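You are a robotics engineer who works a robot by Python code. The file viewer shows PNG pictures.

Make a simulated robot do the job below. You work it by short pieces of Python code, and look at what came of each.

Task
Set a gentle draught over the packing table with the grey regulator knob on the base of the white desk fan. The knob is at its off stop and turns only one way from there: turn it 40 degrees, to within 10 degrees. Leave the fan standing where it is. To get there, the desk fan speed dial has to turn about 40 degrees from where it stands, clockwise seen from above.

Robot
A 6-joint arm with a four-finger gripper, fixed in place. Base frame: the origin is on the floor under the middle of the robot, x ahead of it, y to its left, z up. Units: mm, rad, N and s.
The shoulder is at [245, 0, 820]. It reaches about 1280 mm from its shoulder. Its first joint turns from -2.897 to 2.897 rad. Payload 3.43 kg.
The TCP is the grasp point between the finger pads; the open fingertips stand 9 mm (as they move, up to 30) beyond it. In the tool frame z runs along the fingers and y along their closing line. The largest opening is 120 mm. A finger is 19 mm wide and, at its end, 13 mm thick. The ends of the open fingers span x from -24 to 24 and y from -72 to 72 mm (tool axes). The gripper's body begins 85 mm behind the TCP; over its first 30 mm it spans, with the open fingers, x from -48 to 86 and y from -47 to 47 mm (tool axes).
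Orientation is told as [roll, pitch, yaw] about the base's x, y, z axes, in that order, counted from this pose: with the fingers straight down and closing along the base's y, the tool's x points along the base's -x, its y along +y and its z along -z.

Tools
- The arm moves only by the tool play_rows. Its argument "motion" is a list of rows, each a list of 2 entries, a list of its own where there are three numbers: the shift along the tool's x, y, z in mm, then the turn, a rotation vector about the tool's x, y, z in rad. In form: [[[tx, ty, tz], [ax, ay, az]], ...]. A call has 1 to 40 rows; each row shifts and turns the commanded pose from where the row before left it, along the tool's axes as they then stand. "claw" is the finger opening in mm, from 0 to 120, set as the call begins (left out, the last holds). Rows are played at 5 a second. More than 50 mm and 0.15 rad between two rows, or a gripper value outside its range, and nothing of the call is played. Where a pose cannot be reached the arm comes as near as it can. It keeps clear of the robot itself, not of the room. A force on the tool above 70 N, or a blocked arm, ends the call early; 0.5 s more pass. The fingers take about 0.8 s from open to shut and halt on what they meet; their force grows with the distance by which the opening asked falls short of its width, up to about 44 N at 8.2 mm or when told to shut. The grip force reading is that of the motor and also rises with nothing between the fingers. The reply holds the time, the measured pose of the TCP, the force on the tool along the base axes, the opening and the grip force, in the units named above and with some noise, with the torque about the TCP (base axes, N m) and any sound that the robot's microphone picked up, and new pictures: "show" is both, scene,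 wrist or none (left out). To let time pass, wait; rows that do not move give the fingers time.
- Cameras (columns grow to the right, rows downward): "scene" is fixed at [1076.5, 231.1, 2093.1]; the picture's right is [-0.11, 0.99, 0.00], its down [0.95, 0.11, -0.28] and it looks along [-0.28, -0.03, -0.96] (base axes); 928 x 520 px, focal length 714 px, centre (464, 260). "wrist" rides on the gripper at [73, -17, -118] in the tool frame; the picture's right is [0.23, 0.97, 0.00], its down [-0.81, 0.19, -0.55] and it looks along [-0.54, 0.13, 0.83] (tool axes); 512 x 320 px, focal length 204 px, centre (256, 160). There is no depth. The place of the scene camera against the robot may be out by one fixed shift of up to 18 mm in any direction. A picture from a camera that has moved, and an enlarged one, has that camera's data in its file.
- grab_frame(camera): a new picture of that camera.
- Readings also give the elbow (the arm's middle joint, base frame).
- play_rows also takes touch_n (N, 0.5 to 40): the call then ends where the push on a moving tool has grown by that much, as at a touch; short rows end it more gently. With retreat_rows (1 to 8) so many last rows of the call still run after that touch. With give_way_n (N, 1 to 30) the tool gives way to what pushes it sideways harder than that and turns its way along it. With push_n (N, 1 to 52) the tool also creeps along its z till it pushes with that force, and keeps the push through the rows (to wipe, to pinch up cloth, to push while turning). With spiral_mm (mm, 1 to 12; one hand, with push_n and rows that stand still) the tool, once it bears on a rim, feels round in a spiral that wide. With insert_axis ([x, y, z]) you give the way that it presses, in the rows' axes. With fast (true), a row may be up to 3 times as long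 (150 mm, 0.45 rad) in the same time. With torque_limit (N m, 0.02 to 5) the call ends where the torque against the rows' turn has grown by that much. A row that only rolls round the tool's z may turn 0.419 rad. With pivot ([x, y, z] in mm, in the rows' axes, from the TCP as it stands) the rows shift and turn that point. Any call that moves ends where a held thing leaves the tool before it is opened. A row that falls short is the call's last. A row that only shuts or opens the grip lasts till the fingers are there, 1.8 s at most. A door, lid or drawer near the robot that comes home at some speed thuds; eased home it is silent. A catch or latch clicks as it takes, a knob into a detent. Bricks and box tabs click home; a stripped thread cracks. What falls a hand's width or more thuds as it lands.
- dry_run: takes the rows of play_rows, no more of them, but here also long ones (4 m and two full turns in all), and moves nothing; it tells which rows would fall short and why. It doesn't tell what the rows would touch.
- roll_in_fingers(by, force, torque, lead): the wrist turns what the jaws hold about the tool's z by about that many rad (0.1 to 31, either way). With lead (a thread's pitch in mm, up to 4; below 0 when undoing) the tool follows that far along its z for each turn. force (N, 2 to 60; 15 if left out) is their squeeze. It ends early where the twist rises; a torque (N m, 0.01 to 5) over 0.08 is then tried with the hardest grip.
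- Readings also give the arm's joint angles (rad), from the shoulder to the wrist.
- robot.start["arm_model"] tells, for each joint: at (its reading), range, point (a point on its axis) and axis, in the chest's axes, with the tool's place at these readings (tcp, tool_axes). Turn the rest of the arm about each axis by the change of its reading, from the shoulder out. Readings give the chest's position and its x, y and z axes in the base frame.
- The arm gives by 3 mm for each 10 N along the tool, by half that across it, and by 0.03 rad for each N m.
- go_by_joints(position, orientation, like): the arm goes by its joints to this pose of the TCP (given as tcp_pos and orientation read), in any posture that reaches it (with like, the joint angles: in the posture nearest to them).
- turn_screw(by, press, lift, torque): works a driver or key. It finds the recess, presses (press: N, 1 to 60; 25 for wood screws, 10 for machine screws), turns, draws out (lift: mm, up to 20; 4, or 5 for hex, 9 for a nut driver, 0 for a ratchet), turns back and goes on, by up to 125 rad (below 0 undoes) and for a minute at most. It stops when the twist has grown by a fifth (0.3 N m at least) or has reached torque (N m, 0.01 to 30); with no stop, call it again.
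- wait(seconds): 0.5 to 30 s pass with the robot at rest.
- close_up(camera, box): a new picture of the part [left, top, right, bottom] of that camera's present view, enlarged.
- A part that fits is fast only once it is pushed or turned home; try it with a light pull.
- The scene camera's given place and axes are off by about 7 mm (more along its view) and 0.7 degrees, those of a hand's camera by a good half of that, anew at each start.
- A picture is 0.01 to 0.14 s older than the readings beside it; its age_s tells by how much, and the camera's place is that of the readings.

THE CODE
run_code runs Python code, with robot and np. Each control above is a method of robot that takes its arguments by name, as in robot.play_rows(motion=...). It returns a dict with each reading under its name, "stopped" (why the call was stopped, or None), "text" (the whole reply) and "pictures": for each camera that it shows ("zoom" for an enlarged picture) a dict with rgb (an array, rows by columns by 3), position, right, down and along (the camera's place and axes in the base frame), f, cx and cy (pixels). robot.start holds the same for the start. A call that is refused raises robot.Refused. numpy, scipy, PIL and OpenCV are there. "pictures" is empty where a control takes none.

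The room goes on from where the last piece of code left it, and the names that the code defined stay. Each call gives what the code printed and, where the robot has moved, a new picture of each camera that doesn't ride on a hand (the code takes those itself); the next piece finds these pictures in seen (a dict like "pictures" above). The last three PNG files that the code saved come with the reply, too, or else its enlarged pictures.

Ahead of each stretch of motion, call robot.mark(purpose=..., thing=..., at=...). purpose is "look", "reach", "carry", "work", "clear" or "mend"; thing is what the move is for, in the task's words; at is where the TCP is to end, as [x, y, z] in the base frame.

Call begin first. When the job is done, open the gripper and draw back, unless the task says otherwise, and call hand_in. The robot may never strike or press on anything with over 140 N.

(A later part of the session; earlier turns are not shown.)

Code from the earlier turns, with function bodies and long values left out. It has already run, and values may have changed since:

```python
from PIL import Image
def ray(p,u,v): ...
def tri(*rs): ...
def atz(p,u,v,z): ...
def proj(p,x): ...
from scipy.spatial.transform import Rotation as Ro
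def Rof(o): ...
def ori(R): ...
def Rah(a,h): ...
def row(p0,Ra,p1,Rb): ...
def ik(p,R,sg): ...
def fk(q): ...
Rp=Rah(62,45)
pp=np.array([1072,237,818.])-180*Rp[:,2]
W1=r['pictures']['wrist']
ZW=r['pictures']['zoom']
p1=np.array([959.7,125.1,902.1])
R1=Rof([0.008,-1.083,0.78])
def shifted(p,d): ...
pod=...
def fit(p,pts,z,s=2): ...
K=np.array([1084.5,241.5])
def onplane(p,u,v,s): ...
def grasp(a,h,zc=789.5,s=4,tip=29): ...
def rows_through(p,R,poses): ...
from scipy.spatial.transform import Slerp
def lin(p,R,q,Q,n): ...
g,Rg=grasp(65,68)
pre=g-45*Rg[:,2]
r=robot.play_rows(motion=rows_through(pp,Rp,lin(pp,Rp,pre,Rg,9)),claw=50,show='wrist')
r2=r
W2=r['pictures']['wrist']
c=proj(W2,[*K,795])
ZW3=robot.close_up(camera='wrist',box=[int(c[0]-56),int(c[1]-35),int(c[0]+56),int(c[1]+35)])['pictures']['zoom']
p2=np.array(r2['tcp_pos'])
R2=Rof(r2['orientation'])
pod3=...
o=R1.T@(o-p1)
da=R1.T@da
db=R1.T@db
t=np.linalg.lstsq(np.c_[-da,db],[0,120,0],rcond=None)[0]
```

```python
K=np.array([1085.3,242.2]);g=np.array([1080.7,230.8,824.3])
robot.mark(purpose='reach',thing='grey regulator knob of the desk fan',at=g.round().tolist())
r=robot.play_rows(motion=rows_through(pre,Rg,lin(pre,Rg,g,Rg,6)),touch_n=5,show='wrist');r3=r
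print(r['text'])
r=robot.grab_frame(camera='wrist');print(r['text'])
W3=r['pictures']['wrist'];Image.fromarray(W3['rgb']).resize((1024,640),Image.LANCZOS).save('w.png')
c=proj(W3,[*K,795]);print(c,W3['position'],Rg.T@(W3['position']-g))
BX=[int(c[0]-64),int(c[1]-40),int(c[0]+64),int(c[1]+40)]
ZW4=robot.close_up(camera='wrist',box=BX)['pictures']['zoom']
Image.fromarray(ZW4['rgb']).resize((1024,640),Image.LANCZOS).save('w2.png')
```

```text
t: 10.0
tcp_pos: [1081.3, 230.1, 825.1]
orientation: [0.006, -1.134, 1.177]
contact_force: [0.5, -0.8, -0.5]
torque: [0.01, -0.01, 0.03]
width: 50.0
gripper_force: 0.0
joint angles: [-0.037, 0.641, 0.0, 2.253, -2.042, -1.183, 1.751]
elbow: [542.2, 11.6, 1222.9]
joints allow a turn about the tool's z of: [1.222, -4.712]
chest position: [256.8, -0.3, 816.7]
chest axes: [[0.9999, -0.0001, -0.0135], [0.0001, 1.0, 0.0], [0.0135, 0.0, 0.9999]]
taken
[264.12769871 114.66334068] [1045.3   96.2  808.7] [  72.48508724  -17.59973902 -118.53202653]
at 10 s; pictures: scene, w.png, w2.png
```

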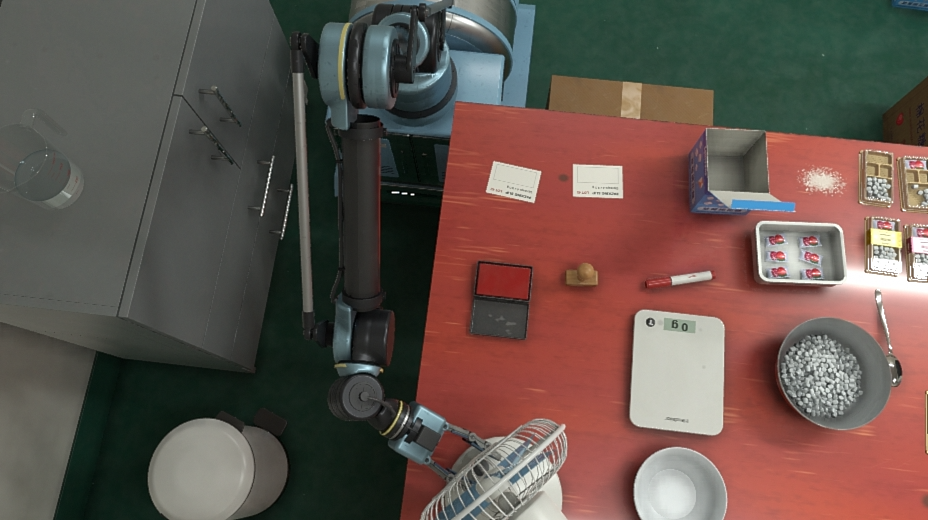

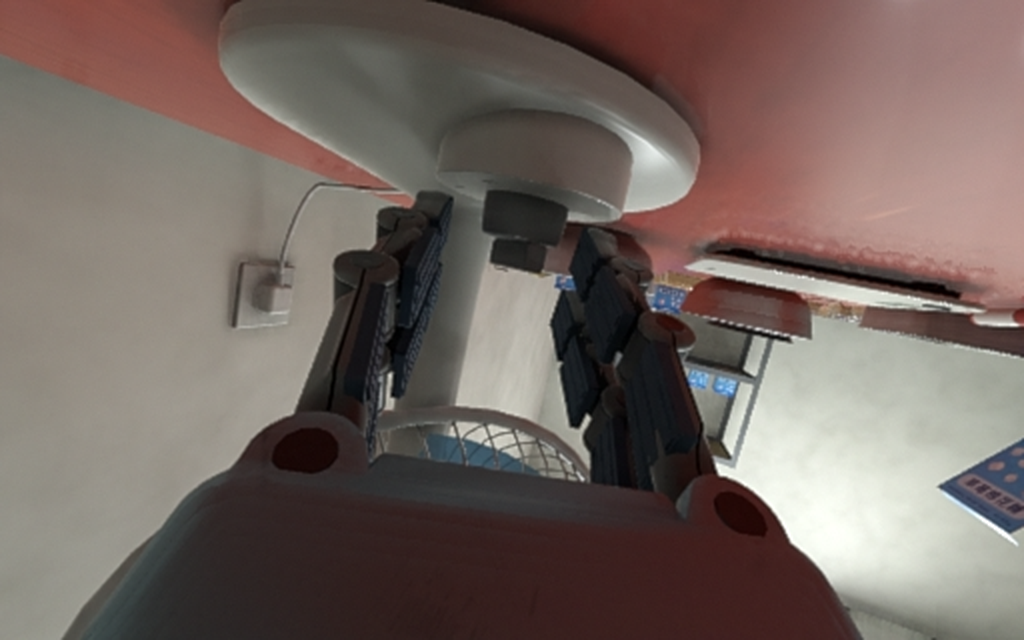

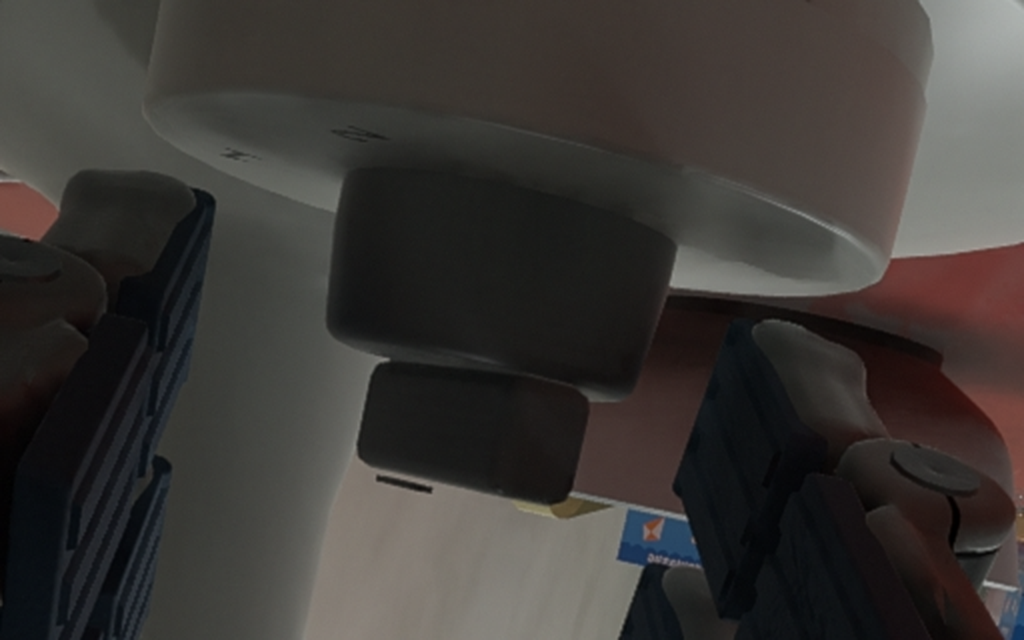

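```python
g2=g+Rg@[0.5,2.1,0]
robot.mark(purpose='reach',thing='grey regulator knob of the desk fan',at=g2.round().tolist())
r=robot.play_rows(motion=[[[0.5,2.1,0],[0,0,0]]])
print(r['tcp_pos'])
r=robot.play_rows(motion=[[[0,0,0],[0,0,0]]],claw=25);r4=r
print(r['text'])
ZW5=robot.close_up(camera='wrist',box=BX)['pictures']['zoom']
Image.fromarray(ZW5['rgb']).resize((1024,640),Image.LANCZOS).save('w2.png')
Z5=robot.close_up(camera='scene',box=[466,452,496,482])['pictures']['zoom']
Image.fromarray(Z5['rgb']).save('z1.png')
```

```text
[1079.8, 232.6, 823.3]
t: 11.6
tcp_pos: [1078.2, 231.2, 824.3]
orientation: [0.006, -1.13, 1.185]
contact_force: [1.0, 0.8, -0.4]
mean force: [0.46, -0.12, 0.25]
torque: [0.02, -0.03, 0.0]
width: 31.1
gripper_force: 25.8
joint angles: [-0.037, 0.641, 0.0, 2.253, -2.042, -1.19, 1.747]
elbow: [540.4, 12.6, 1221.5]
joints allow a turn about the tool's z of: [1.222, -4.712]
chest position: [256.9, -0.3, 816.7]
chest axes: [[0.9999, -0.0001, -0.0135], [0.0001, 1.0, 0.0], [0.0135, 0.0, 0.9999]]
at 12 s; pictures: scene, w2.png, z1.png
```

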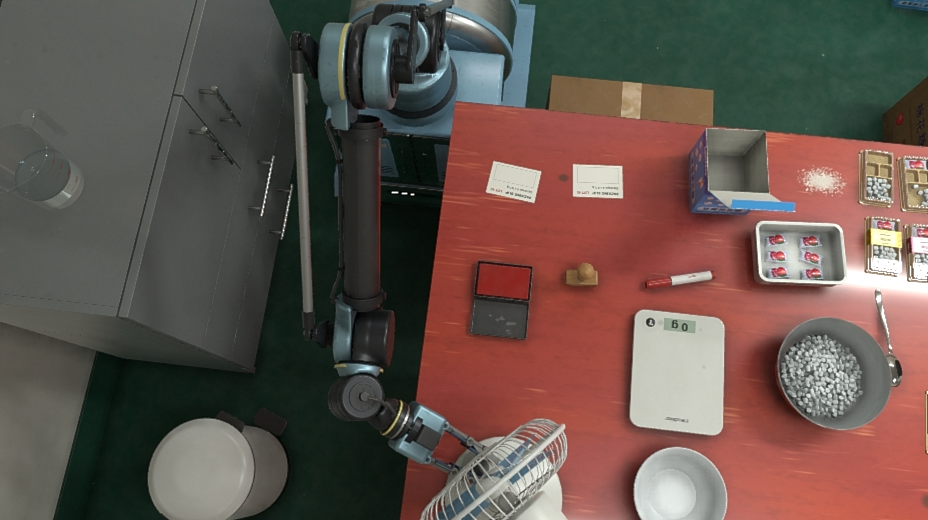

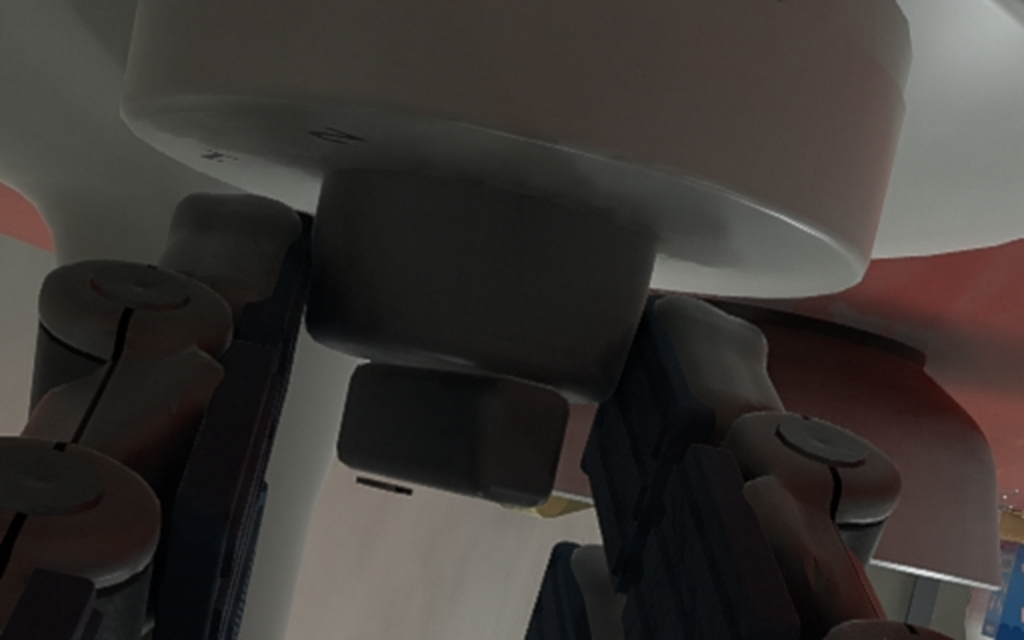

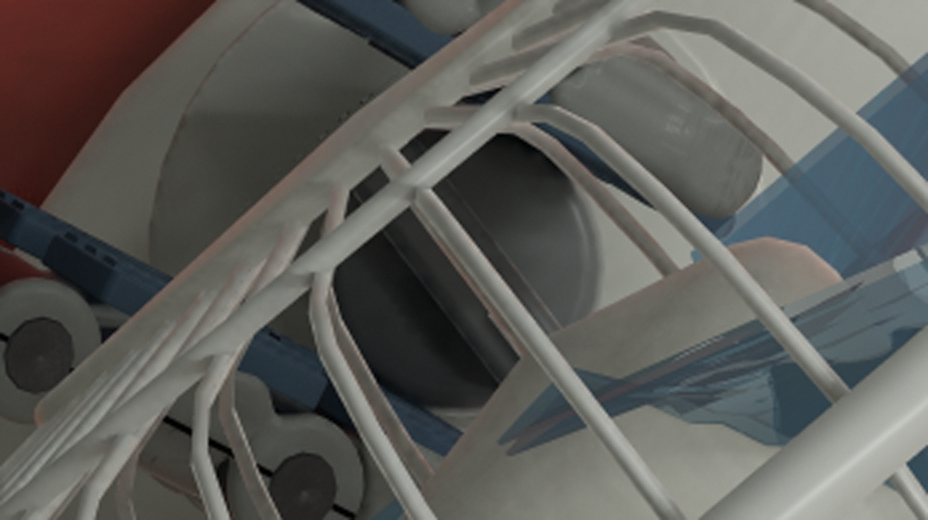

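```python
e=np.array([np.cos(np.radians(68)),np.sin(np.radians(68)),0]);piv=g2+13*e
Rz=Ro.from_euler('z',-40.5,degrees=True).as_matrix();g3=piv+Rz@(g2-piv);Rg3=Rz@Rg
ax=Rg.T@[0,0,-1]
steps=np.array([1,2,3,3,3,3,3,3,3,3,3,3,2,1.]);steps*=np.radians(40.5)/steps.sum()
robot.mark(purpose='work',thing='grey regulator knob of the desk fan',at=g3.round().tolist())
r=robot.play_rows(motion=[[[0,0,0],(ax*s_).tolist()] for s_ in steps],pivot=(Rg.T@(piv-g2)).tolist(),torque_limit=0.7);r5=r
print(r['text'],r['stopped'],g3)
ZW6=robot.close_up(camera='wrist',box=BX)['pictures']['zoom']
Image.fromarray(ZW6['rgb']).resize((1024,640),Image.LANCZOS).save('w2.png')
Z6=robot.close_up(camera='scene',box=[466,452,496,482])['pictures']['zoom']
Image.fromarray(Z6['rgb']).save('z1.png')
```

```text
t: 14.7
tcp_pos: [1073.1, 237.1, 823.6]
orientation: [0.009, -1.131, 0.469]
contact_force: [-0.5, 1.7, 0.0]
torque: [-0.02, -0.02, 0.01]
width: 31.1
gripper_force: 26.5
joint angles: [-0.215, 0.483, 0.0, 2.388, -2.62, -0.497, 2.56]
elbow: [470.0, 48.2, 1260.1]
joints allow a turn about the tool's z of: [0.349, -5.585]
chest position: [256.8, -0.3, 816.7]
chest axes: [[0.9999, -0.0001, -0.0134], [0.0001, 1.0, -0.0001], [0.0134, 0.0001, 0.9999]] None [1072.01250099  237.44140957  823.84684611]
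at 15 s; pictures: scene, w2.png, z1.png
```

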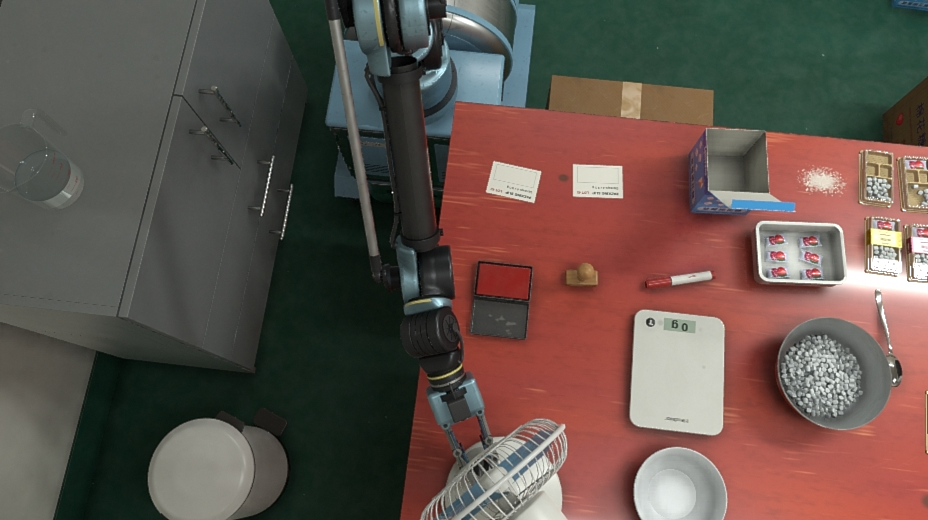

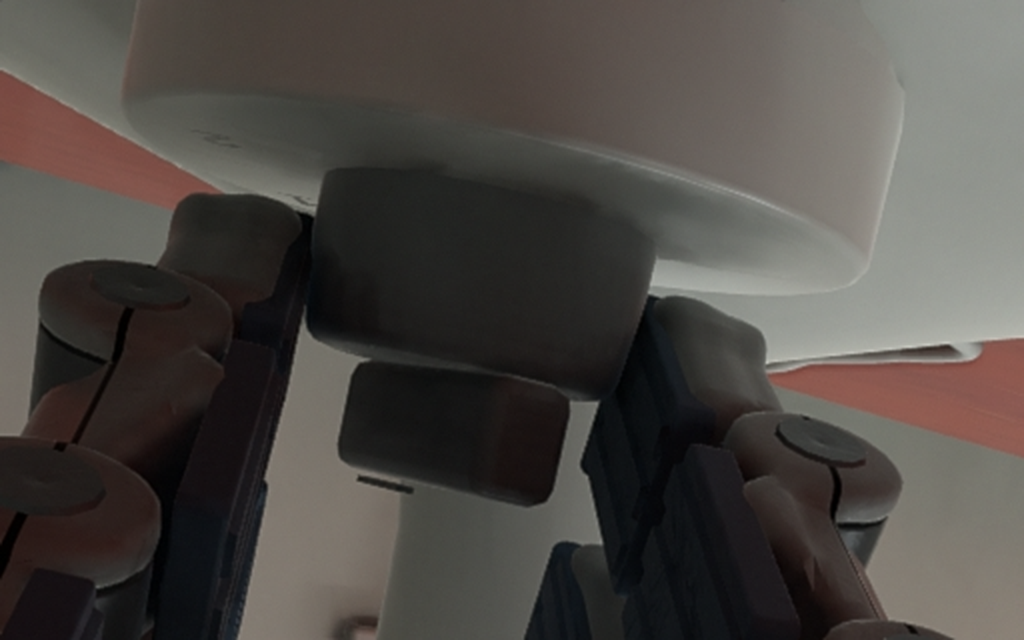

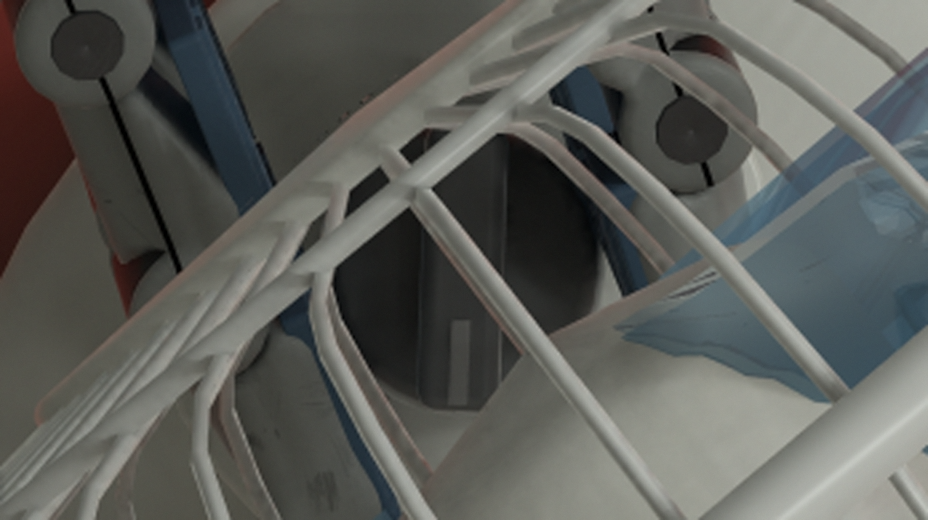

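```python
a=atz(Z6,507,150,810);b=atz(Z6,500,380,810);print('ridge heading',np.degrees(np.arctan2(*(b-a)[[1,0]])))
m=[[[0,0,-d],[0,0,0]] for d in (8,16,26,32,32,26,16)]
d=robot.dry_run(motion=m);print(d['text'])
if d['text'].startswith('every'):
    robot.mark(purpose='clear',thing='grey regulator knob of the desk fan',at=(g3-156*Rg3[:,2]).round().tolist())
    r=robot.play_rows(motion=[[[0,0,0],[0,0,0]]],claw=60);print(r['width'])
    r=robot.play_rows(motion=m,show='wrist');print(r['text'])
    Image.fromarray(r['pictures']['wrist']['rgb']).resize((1024,640),Image.LANCZOS).save('w.png')
    Z7=robot.close_up(camera='scene',box=[466,452,496,482])['pictures']['zoom']
    Image.fromarray(Z7['rgb']).save('z1.png')
    Image.fromarray(robot.close_up(camera='scene',box=[400,400,610,520])['pictures']['zoom']['rgb']).save('z2.png')
```

```text
ridge heading 4.325060434738453
every row is in reach
60.4
t: 19.6
tcp_pos: [945.6, 172.9, 889.5]
orientation: [0.006, -1.137, 0.474]
contact_force: [0.2, 0.6, 0.2]
torque: [-0.01, 0.01, 0.02]
width: 60.4
gripper_force: 0.1
joint angles: [-0.141, 0.164, 0.0, 2.346, -2.501, -0.534, 2.424]
elbow: [326.4, 12.0, 1307.9]
joints allow a turn about the tool's z of: [0.524, -5.411]
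chest position: [256.8, -0.3, 816.7]
chest axes: [[0.9999, 0.0, -0.0134], [0.0, 1.0, 0.0], [0.0134, 0.0, 0.9999]]
at 20 s; pictures: scene, w.png, z1.png, z2.png
```

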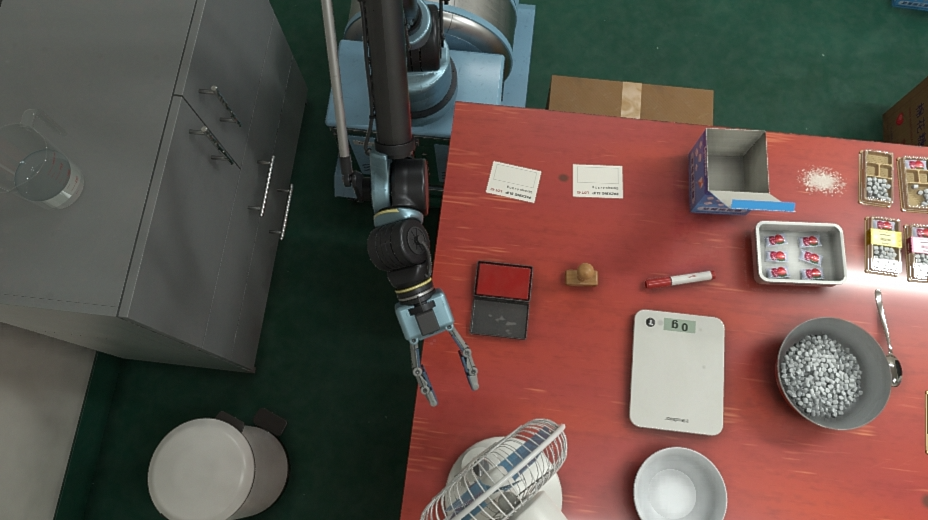

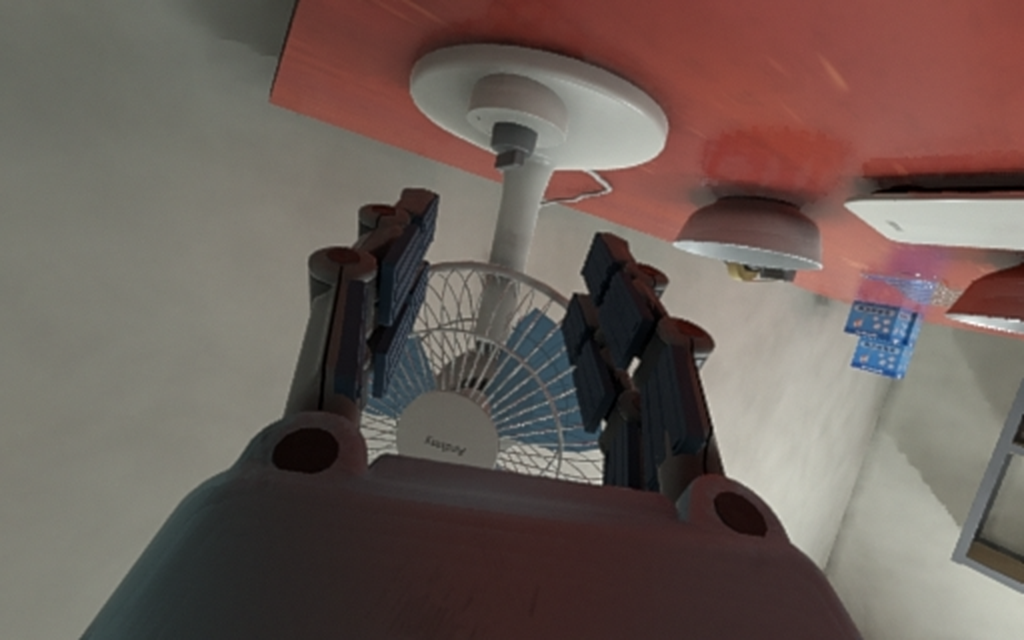

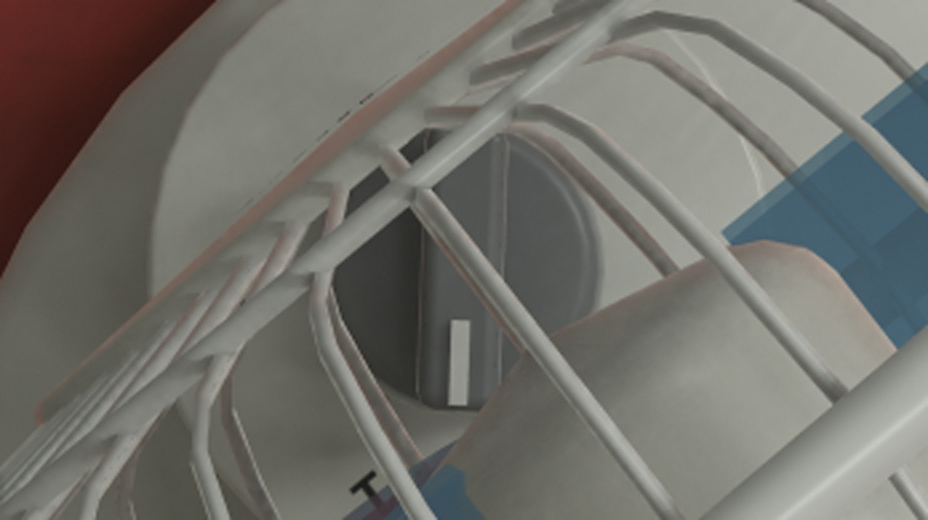

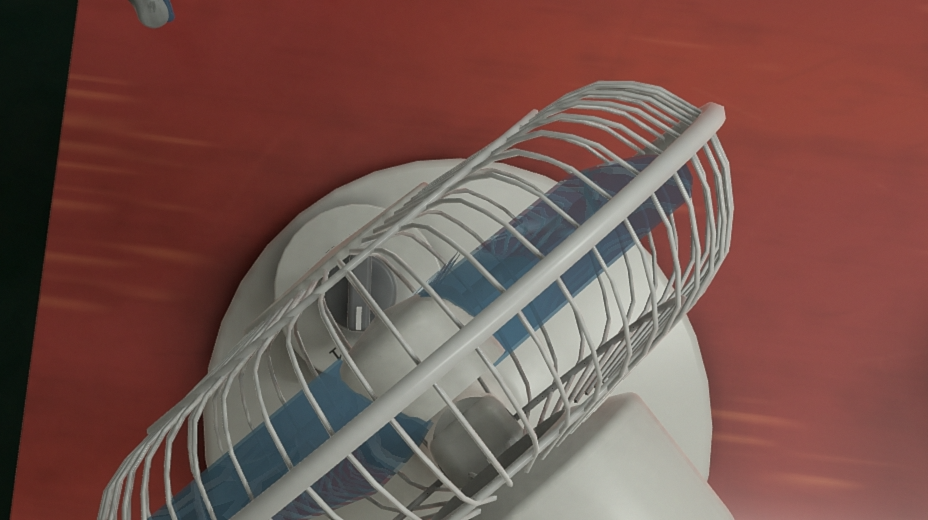

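Request:
hand_in()

```text
Handed in.
```

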